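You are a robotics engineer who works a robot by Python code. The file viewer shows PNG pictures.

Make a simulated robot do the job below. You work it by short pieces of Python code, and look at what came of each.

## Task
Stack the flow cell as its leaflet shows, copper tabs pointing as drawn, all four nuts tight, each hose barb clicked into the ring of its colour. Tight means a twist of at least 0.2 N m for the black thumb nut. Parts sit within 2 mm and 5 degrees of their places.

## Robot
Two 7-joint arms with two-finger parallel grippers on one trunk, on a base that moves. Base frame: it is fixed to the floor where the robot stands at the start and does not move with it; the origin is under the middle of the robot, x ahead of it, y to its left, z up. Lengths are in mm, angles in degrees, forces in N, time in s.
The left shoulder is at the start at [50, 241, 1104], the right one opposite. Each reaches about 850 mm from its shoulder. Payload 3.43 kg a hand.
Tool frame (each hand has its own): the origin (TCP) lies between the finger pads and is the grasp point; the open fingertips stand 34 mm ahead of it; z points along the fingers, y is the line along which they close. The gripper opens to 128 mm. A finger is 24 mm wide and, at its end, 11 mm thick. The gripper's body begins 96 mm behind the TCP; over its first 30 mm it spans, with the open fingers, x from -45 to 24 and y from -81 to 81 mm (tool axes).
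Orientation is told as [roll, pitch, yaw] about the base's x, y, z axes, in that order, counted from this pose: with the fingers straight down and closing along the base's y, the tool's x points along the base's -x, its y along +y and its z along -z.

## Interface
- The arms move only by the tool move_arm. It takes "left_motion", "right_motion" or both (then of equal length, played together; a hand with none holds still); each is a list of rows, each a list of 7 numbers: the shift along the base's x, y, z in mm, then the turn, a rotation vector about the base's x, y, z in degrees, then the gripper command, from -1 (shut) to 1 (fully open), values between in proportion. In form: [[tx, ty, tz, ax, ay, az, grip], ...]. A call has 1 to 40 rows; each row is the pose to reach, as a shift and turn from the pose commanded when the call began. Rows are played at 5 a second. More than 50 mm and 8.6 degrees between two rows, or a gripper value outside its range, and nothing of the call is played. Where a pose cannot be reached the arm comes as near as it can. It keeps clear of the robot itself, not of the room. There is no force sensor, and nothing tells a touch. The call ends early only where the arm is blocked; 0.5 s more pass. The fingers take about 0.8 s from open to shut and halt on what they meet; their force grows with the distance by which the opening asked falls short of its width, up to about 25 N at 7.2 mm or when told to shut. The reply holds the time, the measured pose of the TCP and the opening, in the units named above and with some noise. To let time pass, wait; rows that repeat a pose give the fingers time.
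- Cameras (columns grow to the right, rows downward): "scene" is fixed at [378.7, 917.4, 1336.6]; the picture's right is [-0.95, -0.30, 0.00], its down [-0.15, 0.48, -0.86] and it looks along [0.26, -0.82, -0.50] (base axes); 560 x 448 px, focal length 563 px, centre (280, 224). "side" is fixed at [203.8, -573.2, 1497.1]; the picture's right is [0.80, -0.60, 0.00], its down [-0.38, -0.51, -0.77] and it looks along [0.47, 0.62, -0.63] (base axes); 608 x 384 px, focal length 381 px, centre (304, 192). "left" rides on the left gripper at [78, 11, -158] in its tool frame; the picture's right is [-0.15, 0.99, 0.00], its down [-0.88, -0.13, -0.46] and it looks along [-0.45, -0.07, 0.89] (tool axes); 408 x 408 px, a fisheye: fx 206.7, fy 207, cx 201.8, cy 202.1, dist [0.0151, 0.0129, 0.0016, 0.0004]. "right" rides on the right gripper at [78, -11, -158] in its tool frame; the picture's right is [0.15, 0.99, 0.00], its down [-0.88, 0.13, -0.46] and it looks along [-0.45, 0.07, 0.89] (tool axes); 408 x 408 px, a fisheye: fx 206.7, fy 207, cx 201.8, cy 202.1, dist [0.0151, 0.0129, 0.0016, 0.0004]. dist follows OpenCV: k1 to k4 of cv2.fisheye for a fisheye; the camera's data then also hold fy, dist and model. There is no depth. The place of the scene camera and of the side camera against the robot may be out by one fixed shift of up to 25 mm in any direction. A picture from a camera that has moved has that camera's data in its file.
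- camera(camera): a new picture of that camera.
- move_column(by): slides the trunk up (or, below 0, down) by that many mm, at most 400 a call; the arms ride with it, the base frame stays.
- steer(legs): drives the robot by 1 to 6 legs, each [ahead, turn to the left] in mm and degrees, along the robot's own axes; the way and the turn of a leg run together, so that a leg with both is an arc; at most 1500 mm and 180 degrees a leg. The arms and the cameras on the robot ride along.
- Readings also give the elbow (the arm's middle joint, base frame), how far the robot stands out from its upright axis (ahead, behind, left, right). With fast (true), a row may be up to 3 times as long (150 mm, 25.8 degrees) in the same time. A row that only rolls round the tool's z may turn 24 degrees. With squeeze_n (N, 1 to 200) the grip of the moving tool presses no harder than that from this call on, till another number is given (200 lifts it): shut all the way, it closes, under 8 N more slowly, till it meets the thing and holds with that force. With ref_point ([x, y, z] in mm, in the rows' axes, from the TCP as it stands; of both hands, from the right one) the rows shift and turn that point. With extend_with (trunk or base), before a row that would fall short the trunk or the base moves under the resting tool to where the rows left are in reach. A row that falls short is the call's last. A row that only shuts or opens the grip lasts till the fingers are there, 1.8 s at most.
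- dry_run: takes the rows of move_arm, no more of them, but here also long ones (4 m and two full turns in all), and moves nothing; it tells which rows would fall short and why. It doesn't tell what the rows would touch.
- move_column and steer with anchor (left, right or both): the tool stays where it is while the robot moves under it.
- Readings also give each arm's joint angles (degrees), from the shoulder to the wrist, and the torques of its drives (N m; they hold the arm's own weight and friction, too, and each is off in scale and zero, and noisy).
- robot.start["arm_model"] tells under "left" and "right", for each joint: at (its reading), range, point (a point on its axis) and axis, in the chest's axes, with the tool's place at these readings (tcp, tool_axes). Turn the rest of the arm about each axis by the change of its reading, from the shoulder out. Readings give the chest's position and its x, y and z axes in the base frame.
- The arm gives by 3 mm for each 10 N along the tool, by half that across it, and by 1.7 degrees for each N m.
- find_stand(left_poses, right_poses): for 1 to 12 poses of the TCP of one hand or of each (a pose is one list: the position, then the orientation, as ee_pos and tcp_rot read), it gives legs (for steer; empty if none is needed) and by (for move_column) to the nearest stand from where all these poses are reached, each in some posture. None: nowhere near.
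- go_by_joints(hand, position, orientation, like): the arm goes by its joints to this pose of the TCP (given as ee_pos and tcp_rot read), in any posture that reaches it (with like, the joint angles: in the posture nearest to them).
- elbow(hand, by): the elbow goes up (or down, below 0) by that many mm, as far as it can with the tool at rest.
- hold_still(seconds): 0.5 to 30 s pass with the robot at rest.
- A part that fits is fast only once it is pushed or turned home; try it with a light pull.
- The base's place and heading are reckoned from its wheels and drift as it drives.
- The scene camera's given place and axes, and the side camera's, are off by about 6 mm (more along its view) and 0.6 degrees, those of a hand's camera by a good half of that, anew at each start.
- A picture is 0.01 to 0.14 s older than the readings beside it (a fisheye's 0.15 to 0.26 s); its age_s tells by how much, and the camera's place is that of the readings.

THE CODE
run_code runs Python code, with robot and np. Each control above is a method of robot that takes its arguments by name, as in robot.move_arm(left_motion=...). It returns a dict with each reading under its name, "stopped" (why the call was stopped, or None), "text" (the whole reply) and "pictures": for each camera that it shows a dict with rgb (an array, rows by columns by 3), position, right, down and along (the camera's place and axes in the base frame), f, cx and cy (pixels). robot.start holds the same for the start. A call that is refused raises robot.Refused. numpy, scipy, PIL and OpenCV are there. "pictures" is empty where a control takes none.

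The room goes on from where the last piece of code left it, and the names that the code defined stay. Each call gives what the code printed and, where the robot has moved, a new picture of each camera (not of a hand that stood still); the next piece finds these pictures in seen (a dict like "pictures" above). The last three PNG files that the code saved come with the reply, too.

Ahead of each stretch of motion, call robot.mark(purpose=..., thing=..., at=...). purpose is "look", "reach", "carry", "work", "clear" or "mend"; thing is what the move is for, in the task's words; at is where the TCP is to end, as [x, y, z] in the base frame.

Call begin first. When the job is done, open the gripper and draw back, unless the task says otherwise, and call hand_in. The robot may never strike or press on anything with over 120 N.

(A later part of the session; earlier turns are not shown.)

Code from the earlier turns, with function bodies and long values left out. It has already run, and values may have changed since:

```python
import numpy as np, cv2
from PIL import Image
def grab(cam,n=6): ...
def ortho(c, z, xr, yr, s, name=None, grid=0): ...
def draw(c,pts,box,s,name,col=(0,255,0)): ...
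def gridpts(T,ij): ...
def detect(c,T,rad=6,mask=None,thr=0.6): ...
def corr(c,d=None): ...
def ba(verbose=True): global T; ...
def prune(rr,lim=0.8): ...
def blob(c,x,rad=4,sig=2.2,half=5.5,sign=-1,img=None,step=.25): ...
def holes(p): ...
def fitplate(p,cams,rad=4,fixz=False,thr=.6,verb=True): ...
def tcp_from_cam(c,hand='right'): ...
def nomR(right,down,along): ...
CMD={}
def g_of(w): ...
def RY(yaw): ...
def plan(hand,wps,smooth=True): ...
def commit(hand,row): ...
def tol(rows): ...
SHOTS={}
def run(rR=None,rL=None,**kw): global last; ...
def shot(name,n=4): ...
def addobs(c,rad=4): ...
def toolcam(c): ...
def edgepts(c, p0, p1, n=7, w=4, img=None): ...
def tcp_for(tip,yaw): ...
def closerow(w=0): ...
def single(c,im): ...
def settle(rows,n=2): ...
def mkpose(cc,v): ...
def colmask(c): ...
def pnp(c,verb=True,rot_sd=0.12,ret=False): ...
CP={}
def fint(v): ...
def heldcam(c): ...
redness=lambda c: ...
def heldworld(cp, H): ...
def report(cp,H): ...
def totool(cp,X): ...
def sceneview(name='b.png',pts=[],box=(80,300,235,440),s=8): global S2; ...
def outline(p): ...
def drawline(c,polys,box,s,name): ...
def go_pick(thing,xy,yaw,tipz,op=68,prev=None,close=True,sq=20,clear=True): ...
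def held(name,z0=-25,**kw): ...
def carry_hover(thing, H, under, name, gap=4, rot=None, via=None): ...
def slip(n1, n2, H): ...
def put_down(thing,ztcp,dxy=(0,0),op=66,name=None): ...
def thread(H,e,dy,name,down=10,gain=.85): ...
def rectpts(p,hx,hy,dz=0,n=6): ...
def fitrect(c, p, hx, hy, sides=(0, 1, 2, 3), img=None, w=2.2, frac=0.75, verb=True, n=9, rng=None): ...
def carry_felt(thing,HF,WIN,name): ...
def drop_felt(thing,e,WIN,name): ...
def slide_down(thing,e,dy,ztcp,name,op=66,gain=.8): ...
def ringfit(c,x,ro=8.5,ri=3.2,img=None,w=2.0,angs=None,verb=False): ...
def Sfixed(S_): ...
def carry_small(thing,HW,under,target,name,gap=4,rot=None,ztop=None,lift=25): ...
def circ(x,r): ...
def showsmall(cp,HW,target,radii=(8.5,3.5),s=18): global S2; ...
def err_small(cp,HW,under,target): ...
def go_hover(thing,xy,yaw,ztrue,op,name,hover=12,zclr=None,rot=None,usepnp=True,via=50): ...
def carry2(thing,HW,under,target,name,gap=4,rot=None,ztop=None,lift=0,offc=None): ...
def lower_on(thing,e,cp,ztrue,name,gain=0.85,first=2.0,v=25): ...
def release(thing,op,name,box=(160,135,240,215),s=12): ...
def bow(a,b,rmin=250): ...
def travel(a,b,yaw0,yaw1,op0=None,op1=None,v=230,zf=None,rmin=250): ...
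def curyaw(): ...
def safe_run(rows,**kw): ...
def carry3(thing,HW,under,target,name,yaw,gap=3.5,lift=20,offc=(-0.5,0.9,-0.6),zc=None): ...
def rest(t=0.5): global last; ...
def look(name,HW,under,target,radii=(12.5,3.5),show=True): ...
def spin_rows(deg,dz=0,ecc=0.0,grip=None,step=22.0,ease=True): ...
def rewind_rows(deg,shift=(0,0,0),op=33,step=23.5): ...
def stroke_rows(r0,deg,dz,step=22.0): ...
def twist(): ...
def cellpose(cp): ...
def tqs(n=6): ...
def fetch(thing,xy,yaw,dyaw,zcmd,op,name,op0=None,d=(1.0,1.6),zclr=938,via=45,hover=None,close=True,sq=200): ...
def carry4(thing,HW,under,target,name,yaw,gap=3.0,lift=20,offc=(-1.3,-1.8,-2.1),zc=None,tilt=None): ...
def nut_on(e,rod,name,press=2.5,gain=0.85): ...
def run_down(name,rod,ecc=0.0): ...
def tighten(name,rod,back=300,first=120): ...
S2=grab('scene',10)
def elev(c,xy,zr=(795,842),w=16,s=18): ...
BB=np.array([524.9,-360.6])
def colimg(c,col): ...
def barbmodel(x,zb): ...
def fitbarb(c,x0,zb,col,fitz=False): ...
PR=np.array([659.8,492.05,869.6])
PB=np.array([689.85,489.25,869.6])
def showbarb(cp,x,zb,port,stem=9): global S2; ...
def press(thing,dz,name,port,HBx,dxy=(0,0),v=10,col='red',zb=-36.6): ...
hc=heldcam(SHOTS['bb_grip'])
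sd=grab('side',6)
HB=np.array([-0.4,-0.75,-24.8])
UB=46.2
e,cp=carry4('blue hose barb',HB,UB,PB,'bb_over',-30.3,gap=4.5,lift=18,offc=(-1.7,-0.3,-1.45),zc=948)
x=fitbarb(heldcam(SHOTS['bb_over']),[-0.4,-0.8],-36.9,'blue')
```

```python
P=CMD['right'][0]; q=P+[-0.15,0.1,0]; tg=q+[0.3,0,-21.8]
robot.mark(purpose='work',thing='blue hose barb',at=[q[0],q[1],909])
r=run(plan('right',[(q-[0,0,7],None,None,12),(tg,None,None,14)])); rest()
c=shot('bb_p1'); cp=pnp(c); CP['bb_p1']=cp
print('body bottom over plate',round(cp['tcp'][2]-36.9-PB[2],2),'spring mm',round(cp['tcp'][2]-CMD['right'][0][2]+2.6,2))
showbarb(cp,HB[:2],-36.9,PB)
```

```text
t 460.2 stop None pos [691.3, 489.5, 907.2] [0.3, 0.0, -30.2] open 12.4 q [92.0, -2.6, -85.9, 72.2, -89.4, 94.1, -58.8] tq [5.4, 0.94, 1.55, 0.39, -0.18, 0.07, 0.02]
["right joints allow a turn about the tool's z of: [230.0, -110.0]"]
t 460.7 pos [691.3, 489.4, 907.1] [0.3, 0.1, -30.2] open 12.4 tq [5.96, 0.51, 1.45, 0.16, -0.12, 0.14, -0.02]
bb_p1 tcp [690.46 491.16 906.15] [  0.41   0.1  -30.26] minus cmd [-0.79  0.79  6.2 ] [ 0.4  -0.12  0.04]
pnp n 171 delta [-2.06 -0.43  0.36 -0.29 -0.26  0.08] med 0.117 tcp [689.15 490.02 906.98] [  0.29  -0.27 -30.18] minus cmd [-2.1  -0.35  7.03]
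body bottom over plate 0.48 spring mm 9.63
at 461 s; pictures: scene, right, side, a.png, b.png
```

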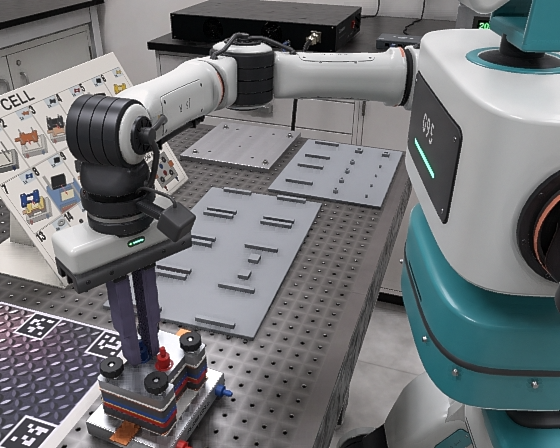

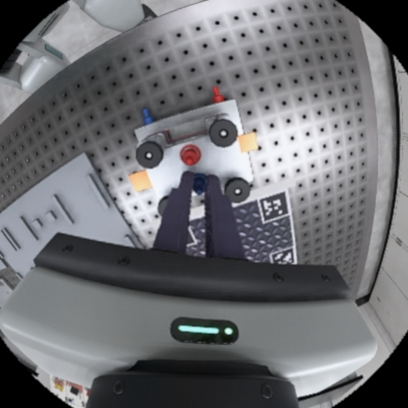

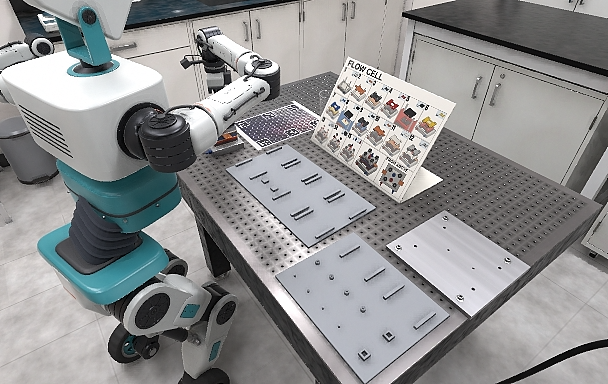

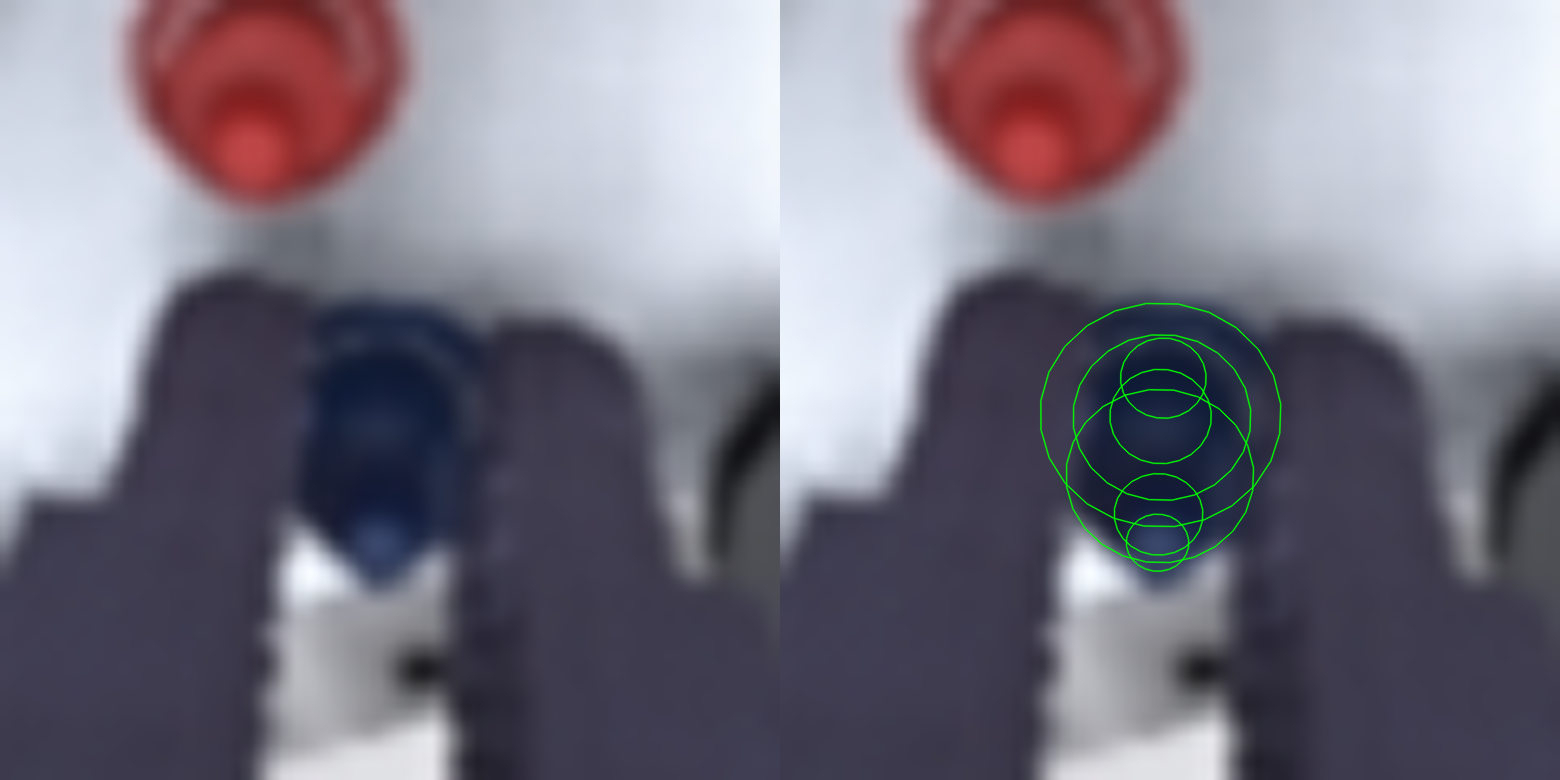

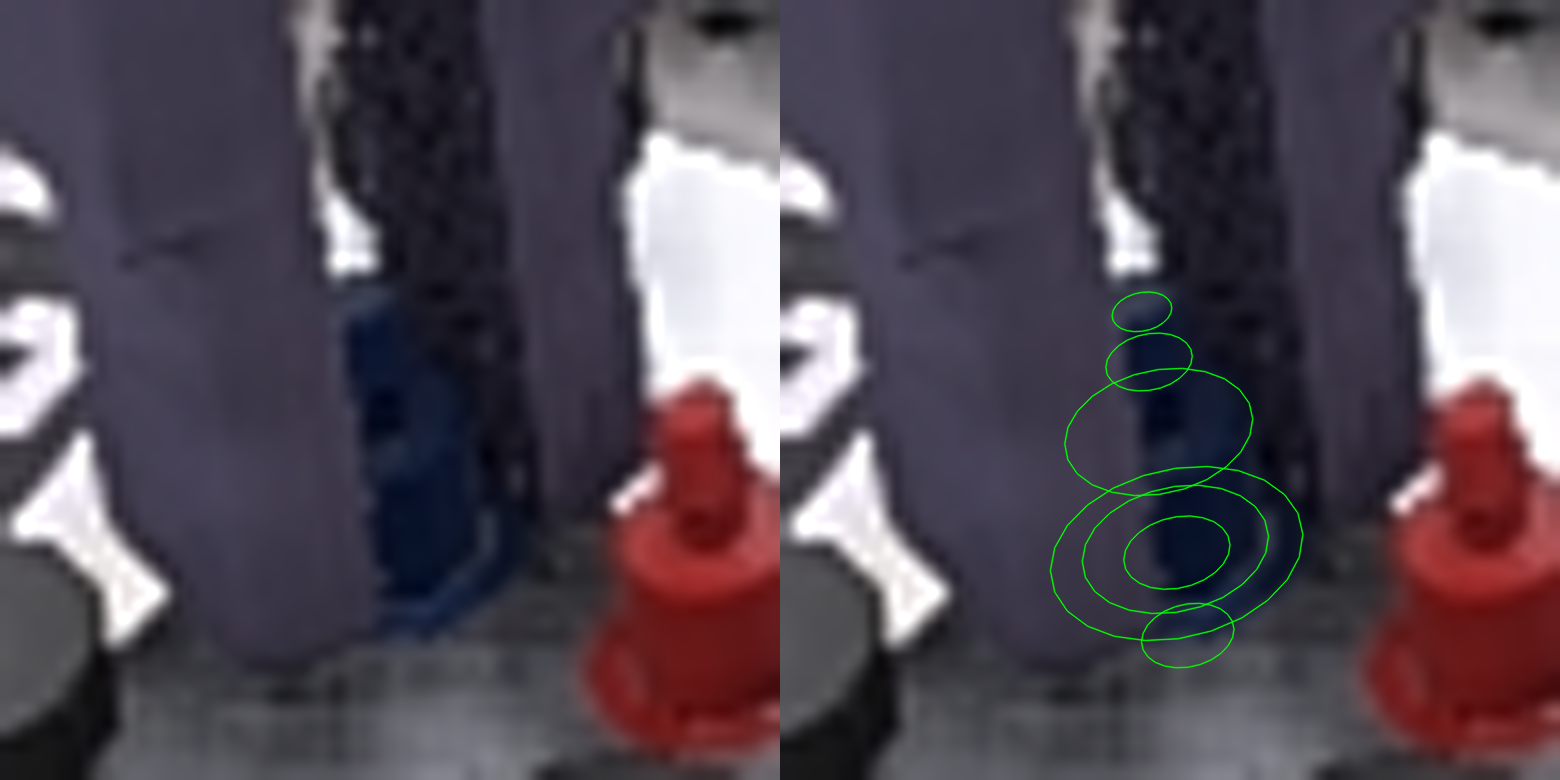

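```python
cp=press('blue hose barb',9.6+3.0,'bb_pull',PB,HB,dxy=(-0.3,0),v=18,zb=-36.9)
```

```text
t 462.2 stop None pos [691.7, 489.0, 911.7] [0.0, 0.1, -30.3] open 12.4 q [92.5, -2.7, -85.6, 72.0, -88.9, 94.7, -58.9] tq [12.12, -0.23, 8.3, 0.14, -0.03, 0.19, -0.01]
["right joints allow a turn about the tool's z of: [230.0, -110.0]"]
t 462.7 pos [691.8, 489.2, 911.4] [0.0, 0.1, -30.3] open 12.4 tq [11.7, 0.15, 8.46, 0.25, -0.02, 0.13, -0.03]
bb_pull tcp [690.15 489.06 910.88] [  0.07   0.03 -30.27] minus cmd [-0.8  -1.31 -1.67] [ 0.08 -0.01  0.03]
pnp n 180 delta [-1.38  1.86  0.12 -0.3  -0.2   0.04] med 0.127 tcp [689.35 490.15 911.39] [ -0.08  -0.29 -30.22] minus cmd [-1.61 -0.23 -1.16]
body bottom over plate 4.89 spring mm 0.29
at 463 s; pictures: scene, right, side, a.png, b.png
```

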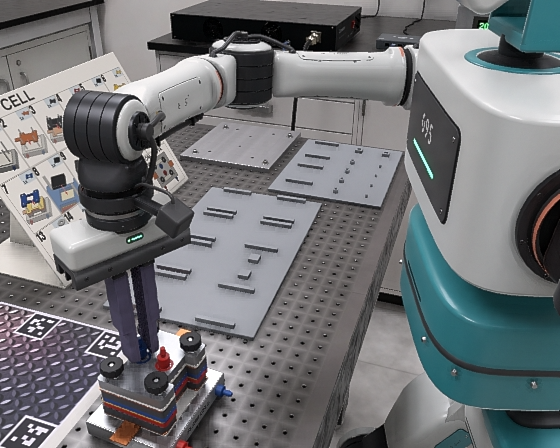

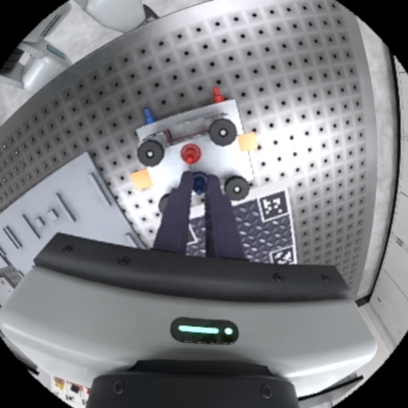

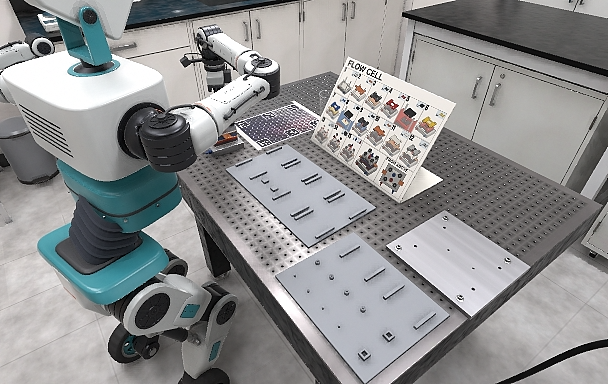

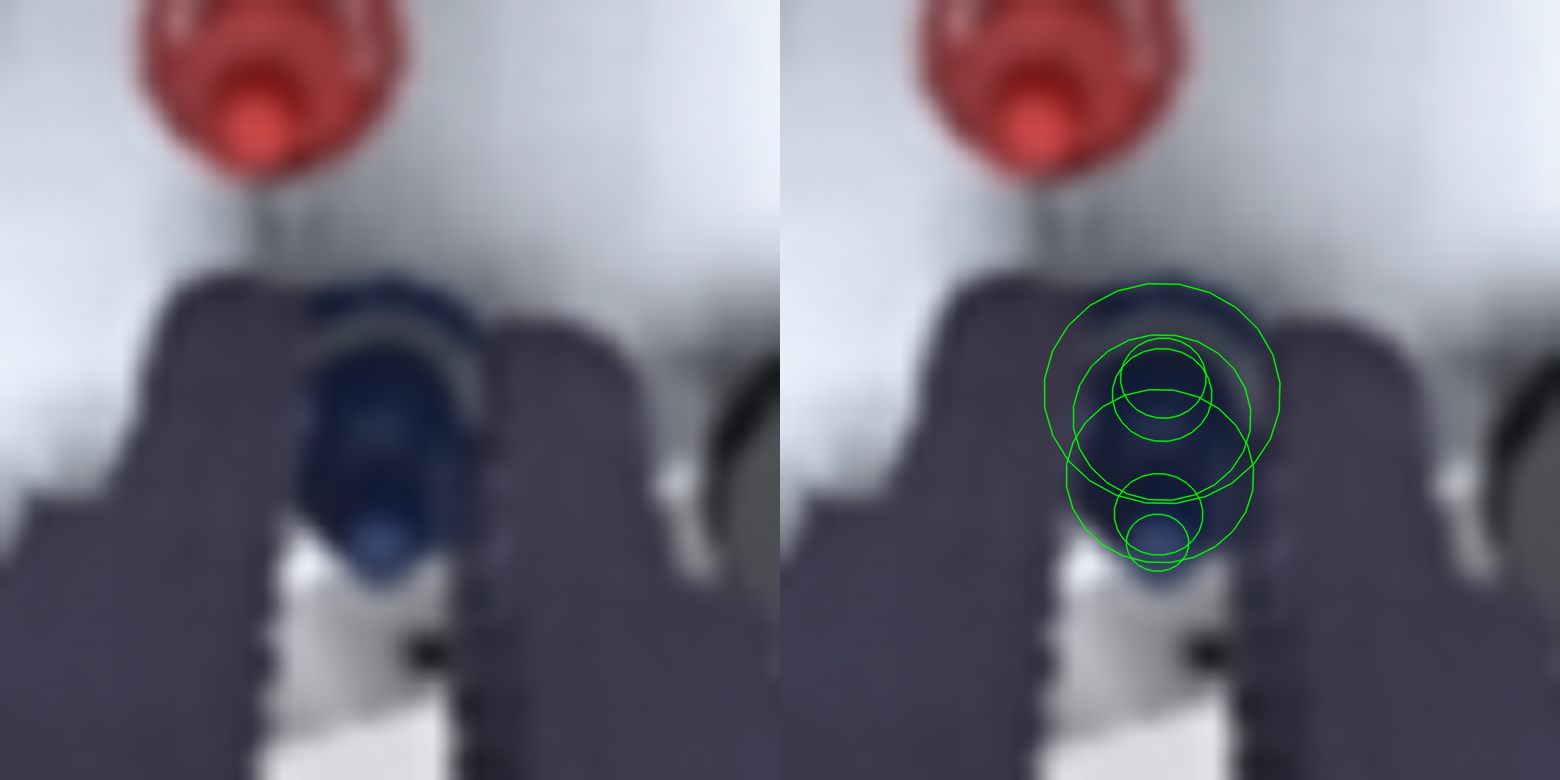

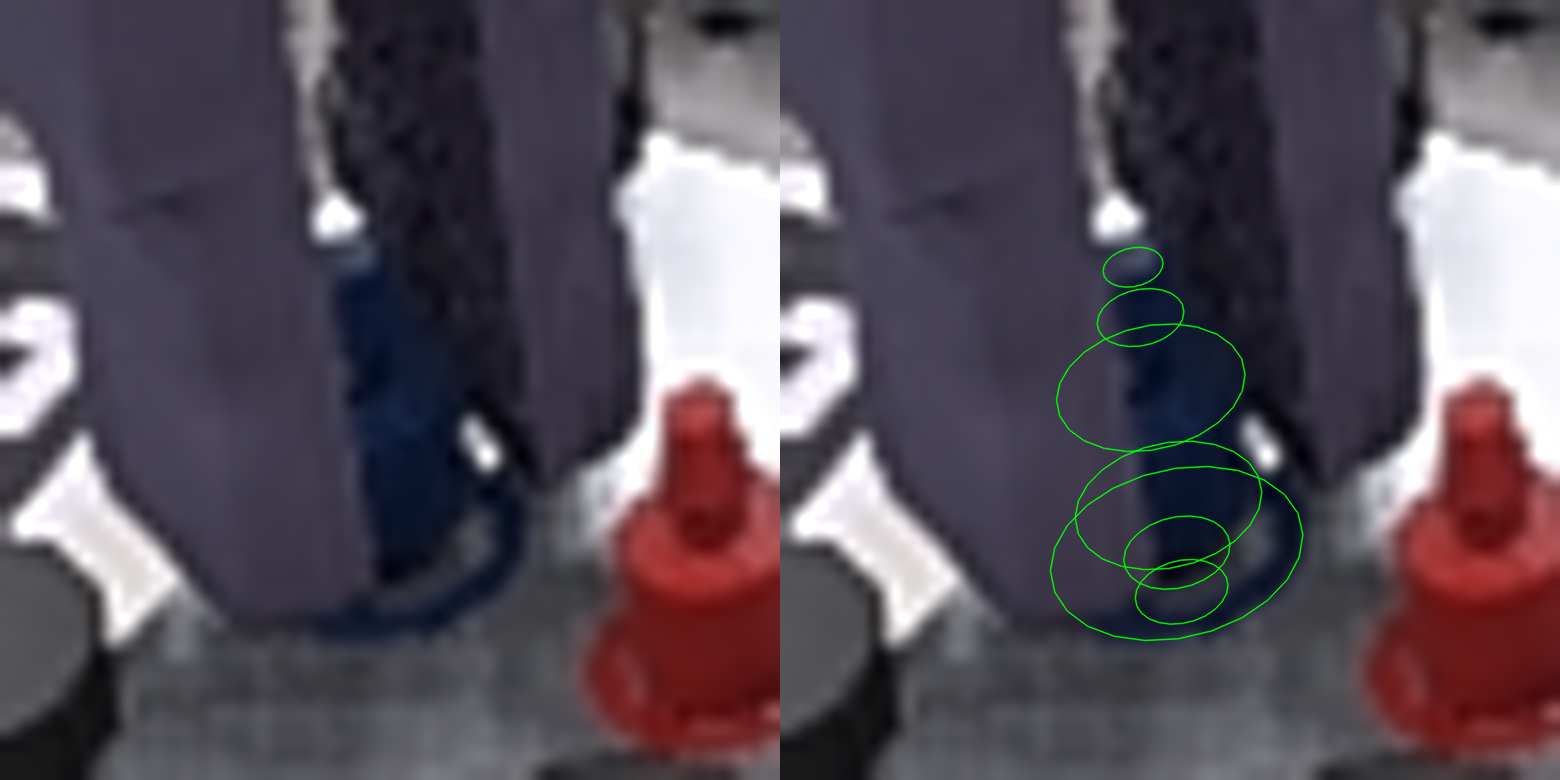

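```python
P=CMD['right'][0]; upz=P+[0,0,6.5]; tg=np.array([P[0]+0.3,P[1],907.0+1.3-13.5])
robot.mark(purpose='mend',thing='blue hose barb',at=upz.tolist())
r=run(plan('right',[(upz,None,None,20)]))
robot.mark(purpose='work',thing='blue hose barb',at=[P[0],P[1],908.3])
r=run(plan('right',[(upz-[0,0,6],None,None,12),(tg,None,None,14)])); rest()
c=shot('bb_p2'); cp=pnp(c); CP['bb_p2']=cp
print('body bottom over plate',round(cp['tcp'][2]-36.9-PB[2],2),'spring mm',round(cp['tcp'][2]-CMD['right'][0][2]+1.3,2))
showbarb(cp,HB[:2],-36.9,PB)
```

```text
t 463.9 stop None pos [691.6, 489.5, 918.3] [0.2, 0.1, -30.1] open 12.4 q [93.1, -2.8, -85.2, 71.8, -88.5, 95.3, -58.9] tq [12.21, -0.16, 8.52, -0.14, 0.03, 0.2, -0.04]
["right joints allow a turn about the tool's z of: [230.0, -110.0]"]
t 466.4 stop None pos [692.2, 488.4, 906.1] [0.5, 0.1, -30.1] open 12.5 q [91.8, -2.4, -86.0, 72.3, -89.5, 93.9, -58.8] tq [3.98, 0.63, -0.58, 0.17, -0.16, -0.03, -0.04]
["right joints allow a turn about the tool's z of: [230.0, -110.0]"]
t 466.9 pos [692.2, 488.4, 906.1] [0.5, 0.1, -30.1] open 12.4 tq [4.28, 0.45, -0.6, 0.14, -0.17, -0.01, -0.02]
bb_p2 tcp [690.15 489.87 905.47] [  0.61  -0.03 -30.27] minus cmd [-1.11 -0.51 10.67] [ 0.51 -0.34  0.03]
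pnp n 172 delta [-1.29  0.83  0.01 -0.29 -0.08  0.09] med 0.122 tcp [689.14 490.   905.73] [  0.4   -0.25 -30.17] minus cmd [-2.12 -0.37 10.93]
body bottom over plate -0.77 spring mm 12.23
at 467 s; pictures: scene, right, side, a.png, b.png
```

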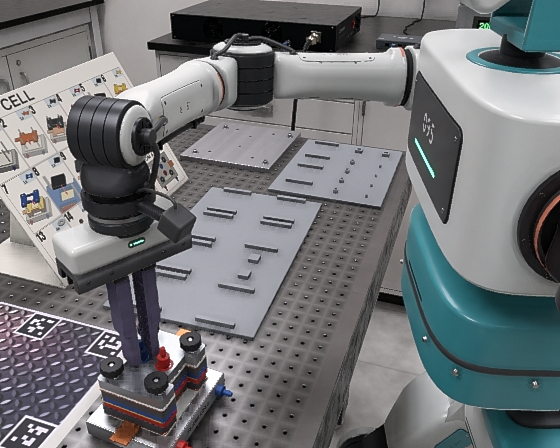

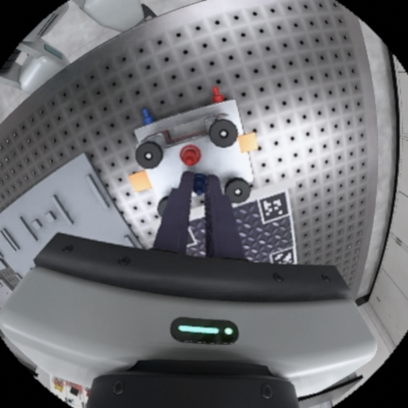

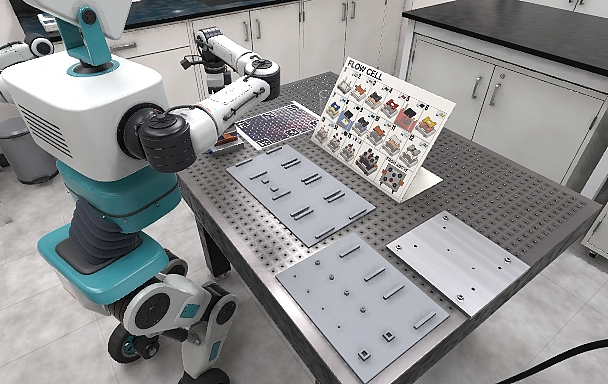

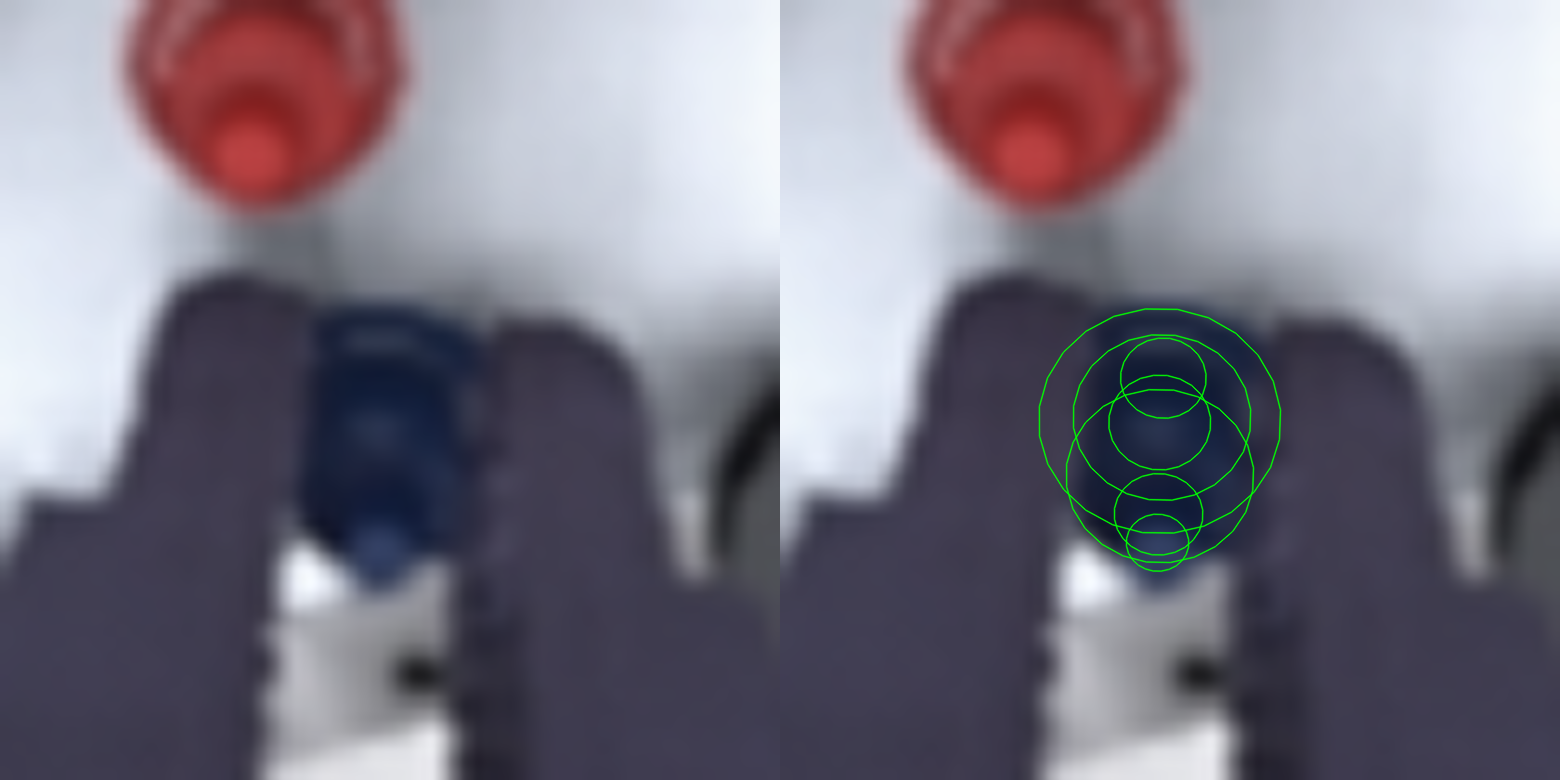

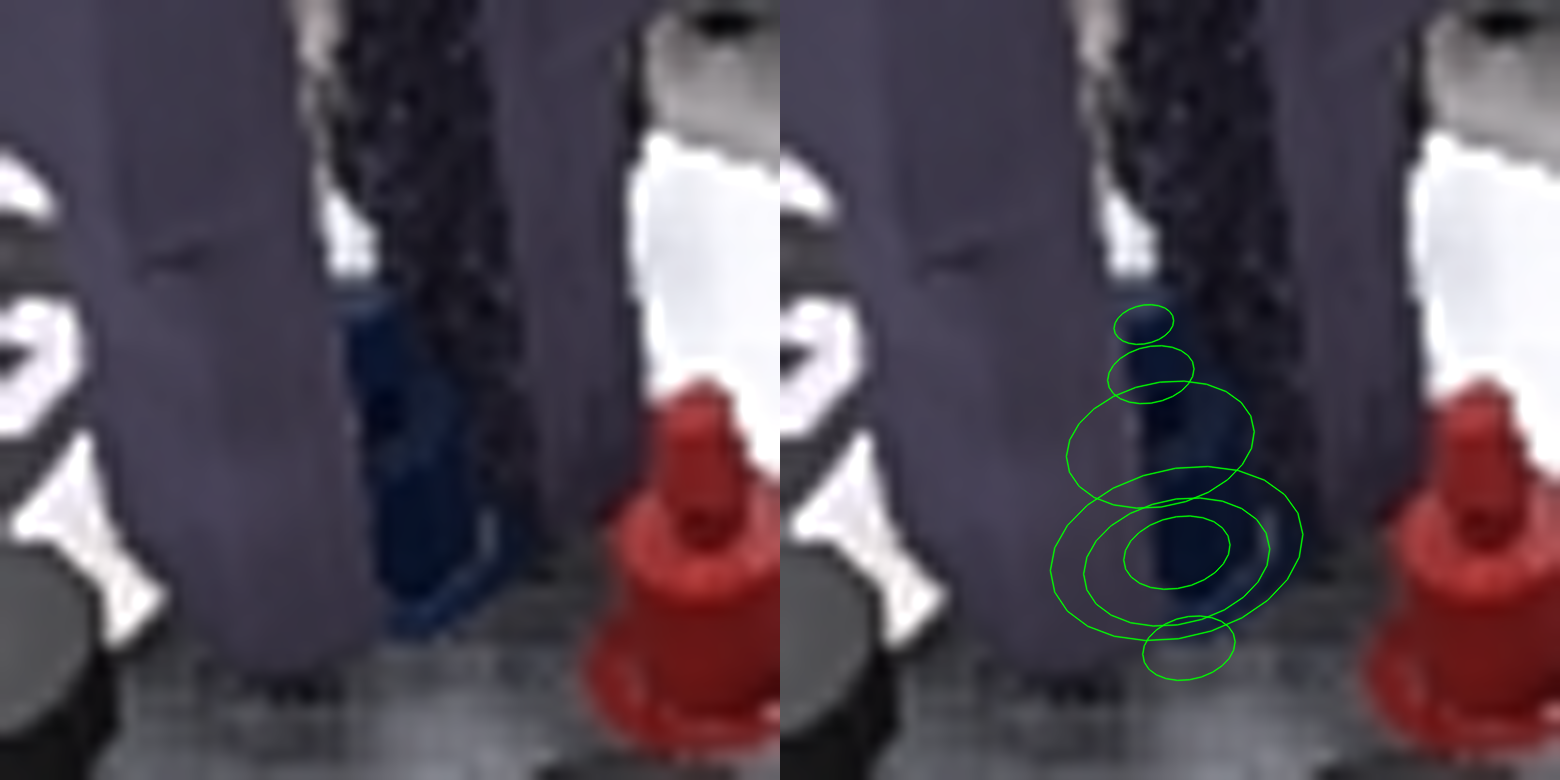

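```python
cp=press('blue hose barb',12.2+3.0,'bb_pull2',PB,HB,dxy=(-0.3,0),v=18,zb=-35.65)
```

```text
t 468.4 stop None pos [692.4, 488.7, 906.1] [0.0, 0.2, -30.2] open 12.4 q [92.1, -2.6, -86.0, 72.2, -89.2, 94.2, -58.8] tq [13.86, 0.5, 10.1, 0.1, 0.01, 0.45, -0.02]
["right joints allow a turn about the tool's z of: [230.0, -110.0]"]
t 468.9 pos [692.4, 488.7, 906.1] [0.0, 0.2, -30.2] open 12.4 tq [13.81, 0.31, 10.89, -0.19, -0.11, 0.19, -0.03]
bb_pull2 tcp [690.72 490.38 906.79] [  0.07   0.09 -30.24] minus cmd [-0.24  0.01 -3.21] [0.11 0.04 0.06]
pnp n 173 delta [-2.12  0.69 -1.36 -0.28 -0.23  0.06] med 0.12 tcp [689.28 490.37 905.87] [ -0.05  -0.25 -30.18] minus cmd [-1.67 -0.01 -4.13]
body bottom over plate 0.62 spring mm -2.68
at 469 s; pictures: scene, side, a.png, b.png
```

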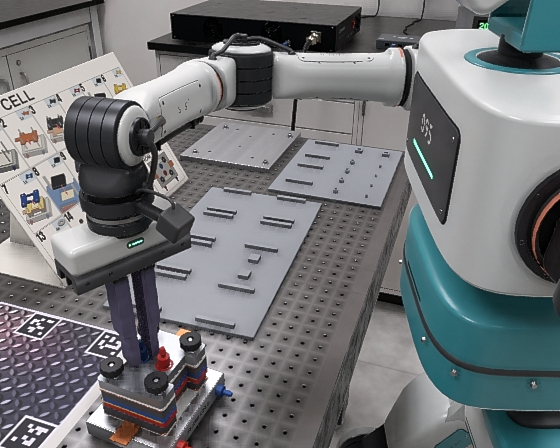

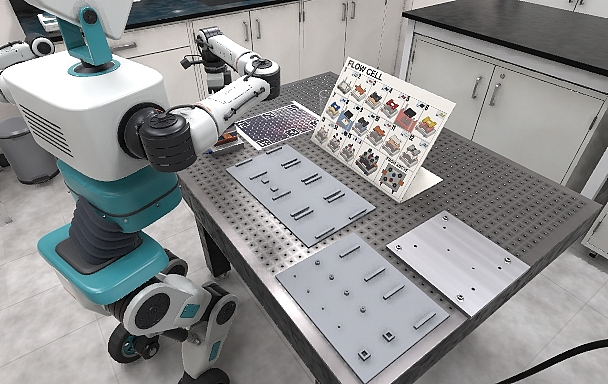

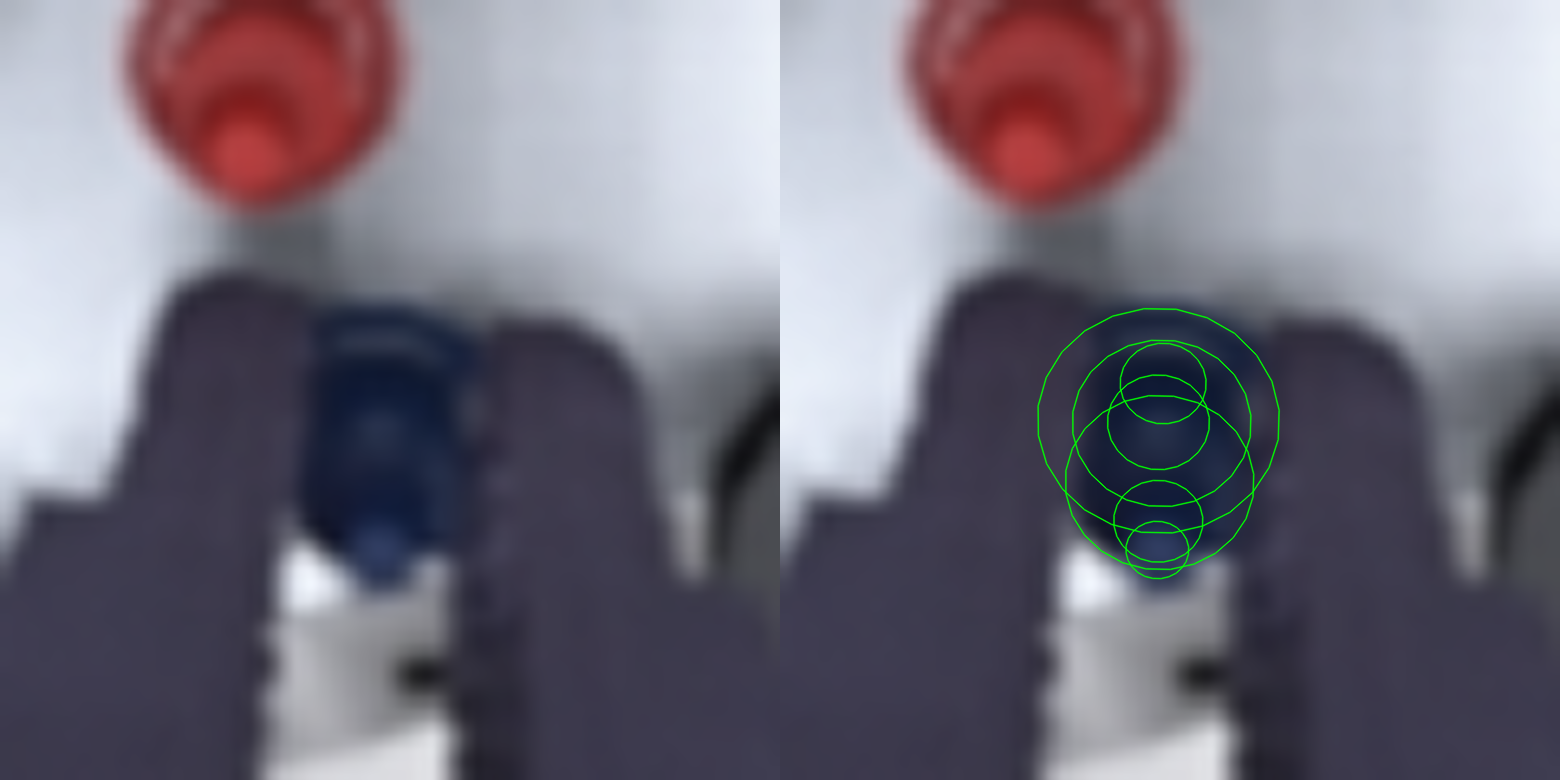

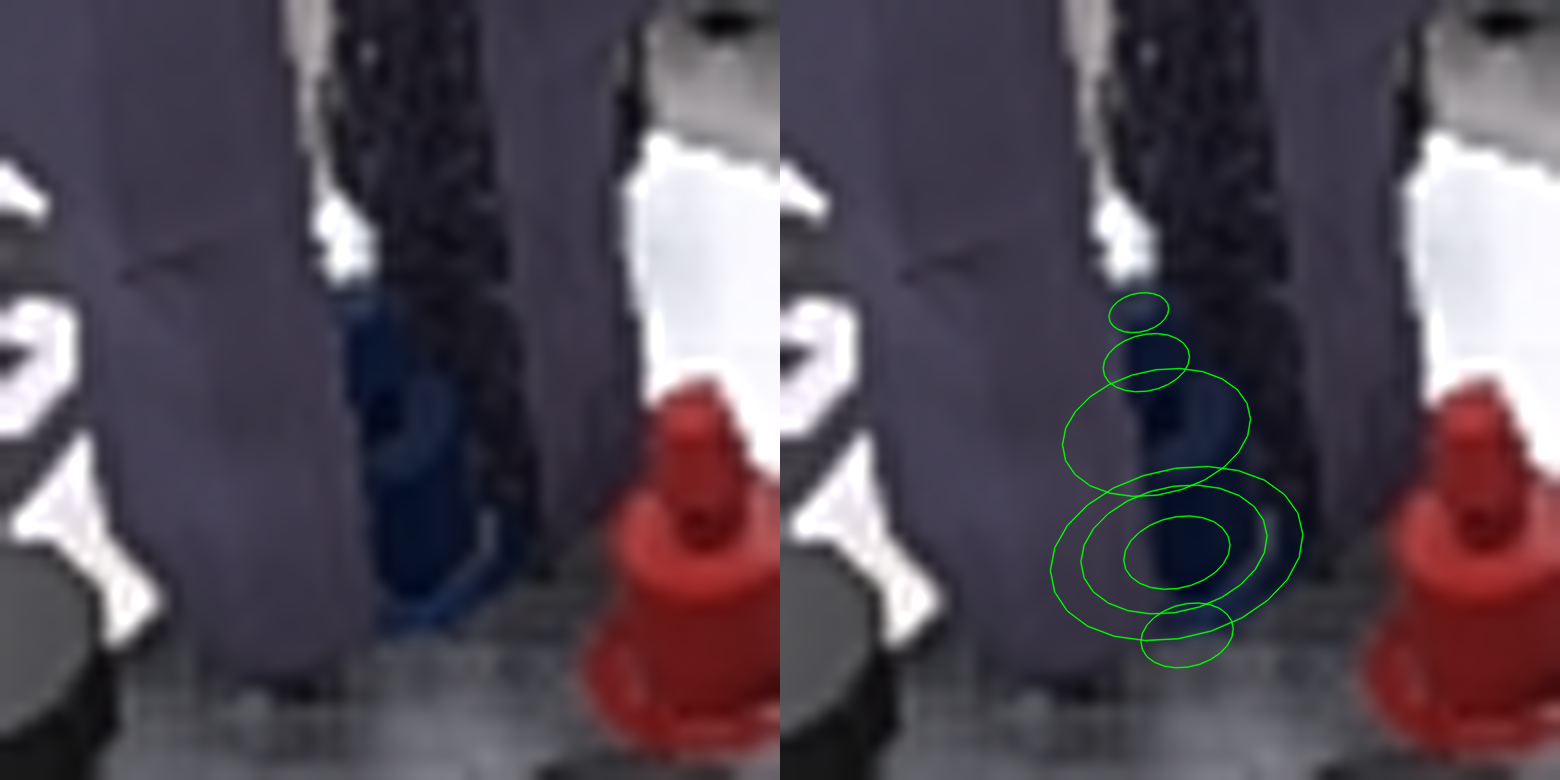

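```python
P=CMD['right'][0]; tg=np.array([668,385,1000.])
robot.mark(purpose='clear',thing='blue hose barb',at=tg.tolist())
run(np.array([[0,0,0,0,0,0,g_of(19)]]))
rows=plan('right',[(P+[0,0,10],None,None,45),(np.r_[P[:2],950],None,None,100),(np.r_[P[:2]-[3,15],972],RY(-38),30,130),(tg,RY(-95.3),100,150)])
r=safe_run(rows); rest()
c=shot('final',8); cp=pnp(c); CP['final']=cp
ortho(cp,869.6,(600,750),(410,570),6.5,'a.png',grid=20)
S2=grab('scene',10); S2['hand']='scene'; draw(S2,[],(75,305,240,448),8,'b.png')
sd=grab('side',10); draw(sd,[],(185,100,265,165),14,'c.png')
print(fitbarb(cp,PR[:2],869.9,'red'),fitbarb(cp,PB[:2],869.9,'blue'),PR,PB)
```

```text
t 469.9 stop None pos [690.8, 491.3, 908.4] [0.0, 0.2, -30.2] open 18.6 q [92.2, -2.7, -85.8, 72.0, -89.1, 94.4, -58.9] tq [11.43, -0.28, 8.22, 0.3, -0.02, 0.16, -0.04]
["right joints allow a turn about the tool's z of: [230.0, -110.0]"]
t 474.2 stop None pos [666.7, 383.5, 998.8] [-0.1, 0.3, -95.1] open 99.6 q [103.0, 16.2, -81.6, 96.1, -76.0, 100.1, 13.3] tq [10.88, 0.89, 8.62, -1.1, -0.02, 0.13, -0.04]
["right joints allow a turn about the tool's z of: [200.0, -180.0]"]
t 474.7 pos [666.6, 383.5, 998.8] [-0.1, 0.3, -95.1] open 99.6 tq [10.83, 0.93, 8.54, -1.26, -0.03, 0.13, -0.04]
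final tcp [665.85 384.64 998.73] [ -0.15   0.18 -95.12] minus cmd [-2.15 -0.36 -1.27] [0.19 0.14 0.18]
pnp n 109 delta [ 2.42 -0.83 -0.7  -0.12  0.12  0.09] med 0.104 tcp [668.06 383.49 998.18] [ -0.26   0.06 -95.03] minus cmd [ 0.06 -1.51 -1.82]
[659.9  491.81] [690.19 488.79] [659.8  492.05 869.6 ] [689.85 489.25 869.6 ]
at 475 s; pictures: scene, right, side, a.png, b.png, c.png
```

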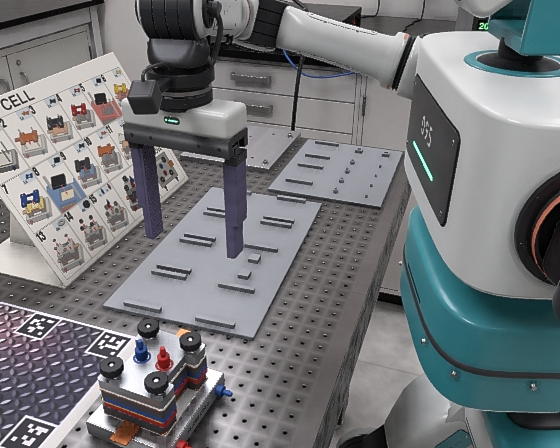

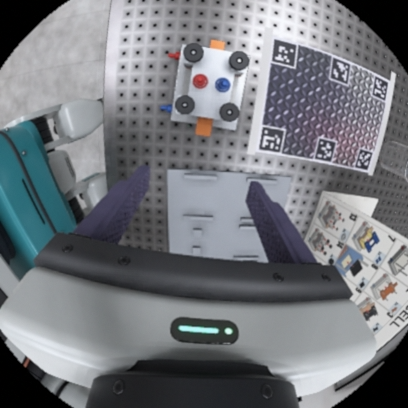

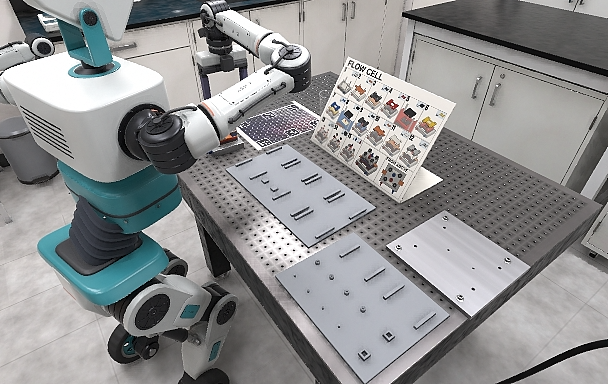

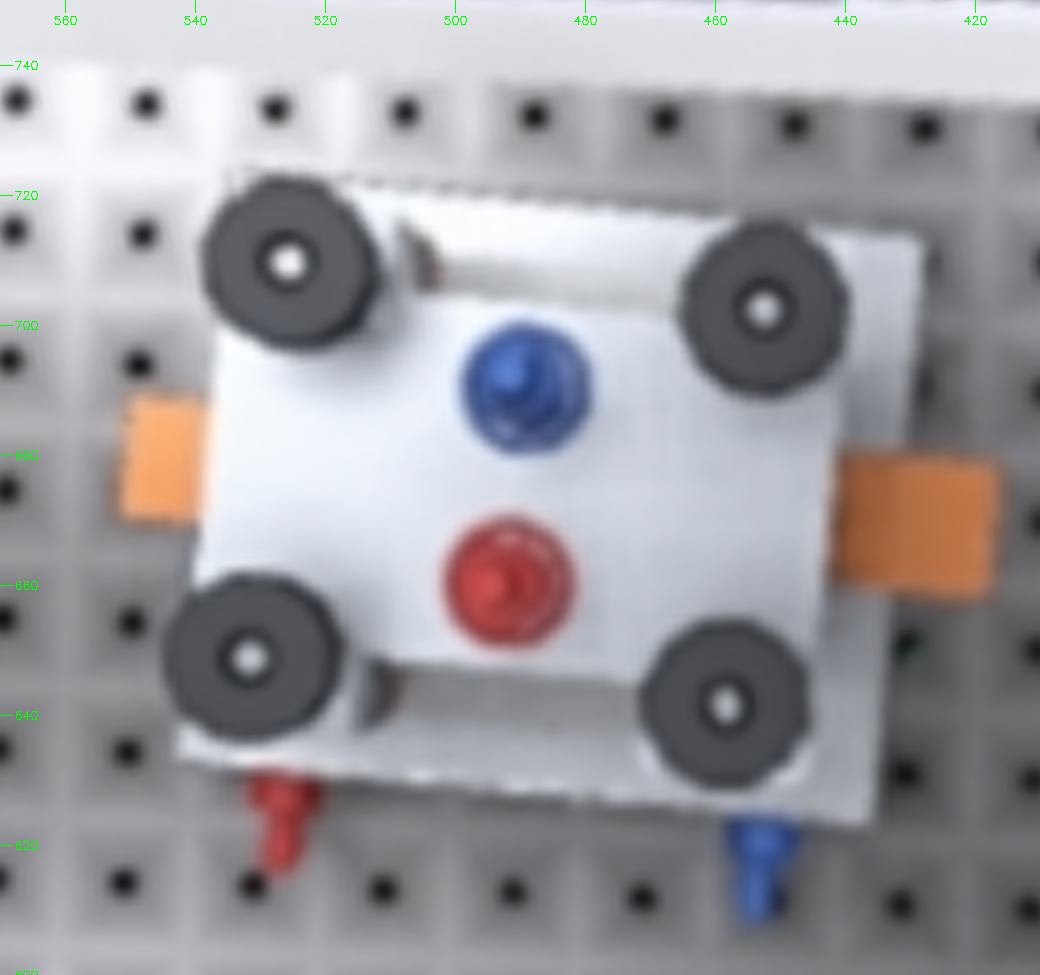

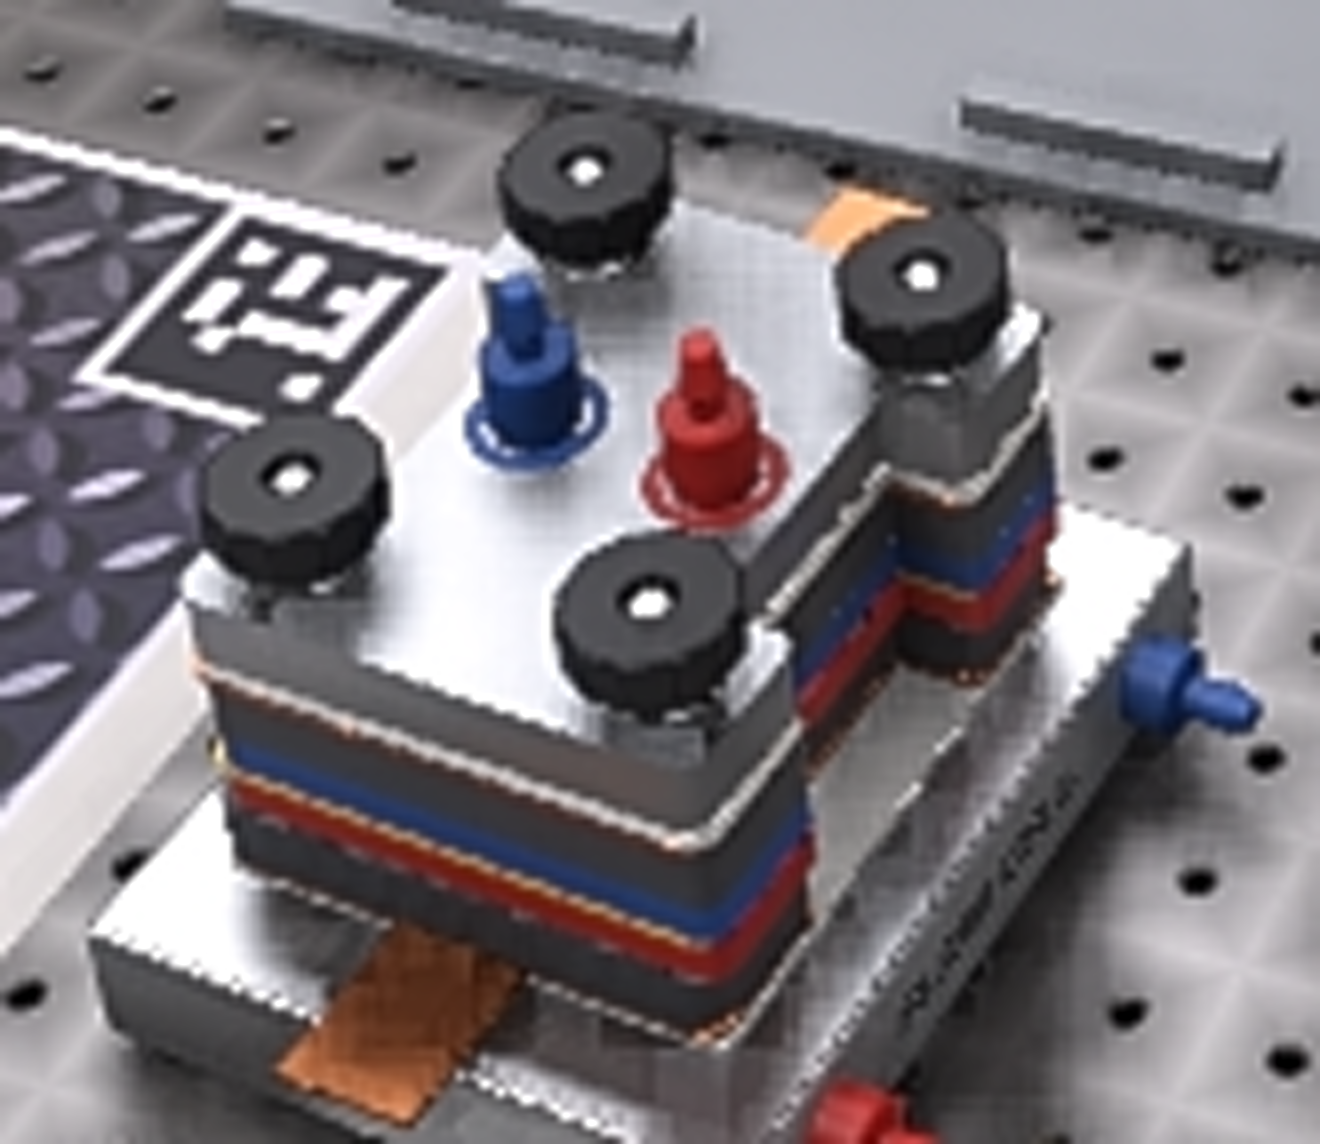

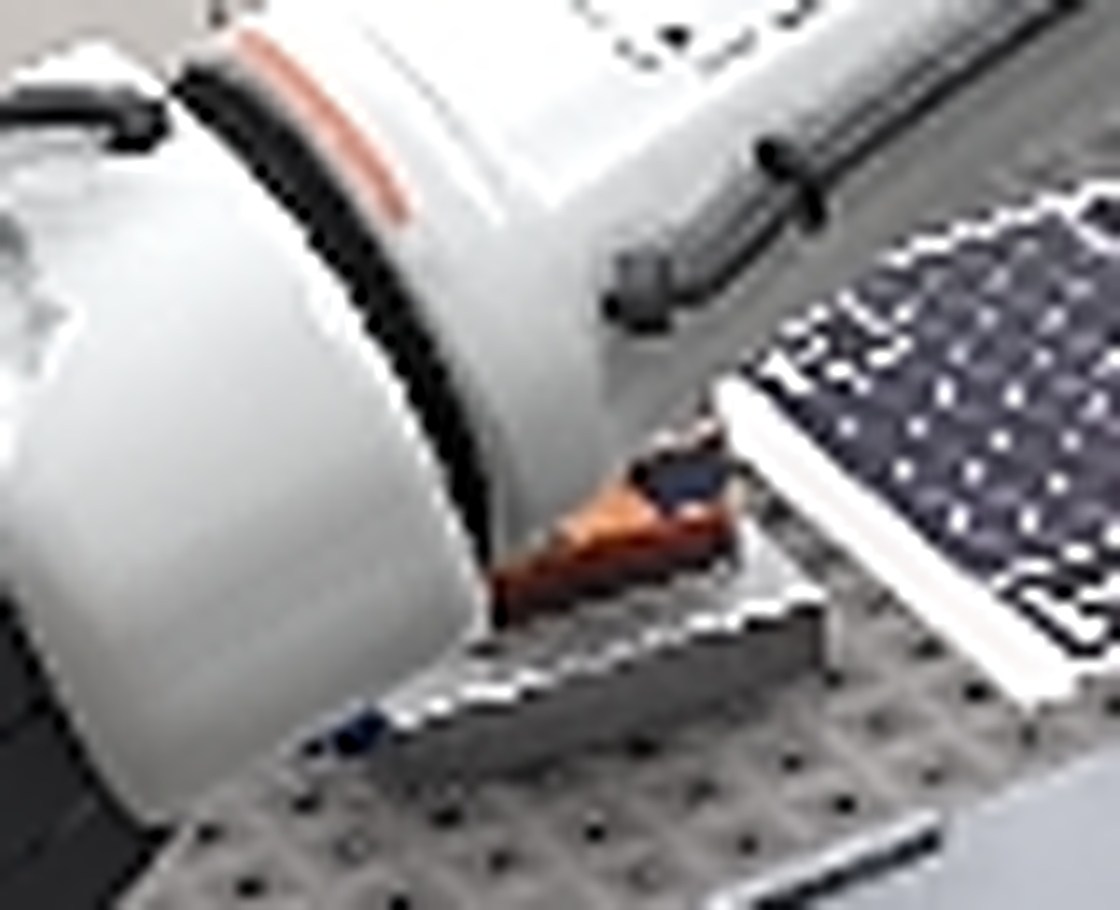

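Request:
hand_in()

```text
Handed in.
```

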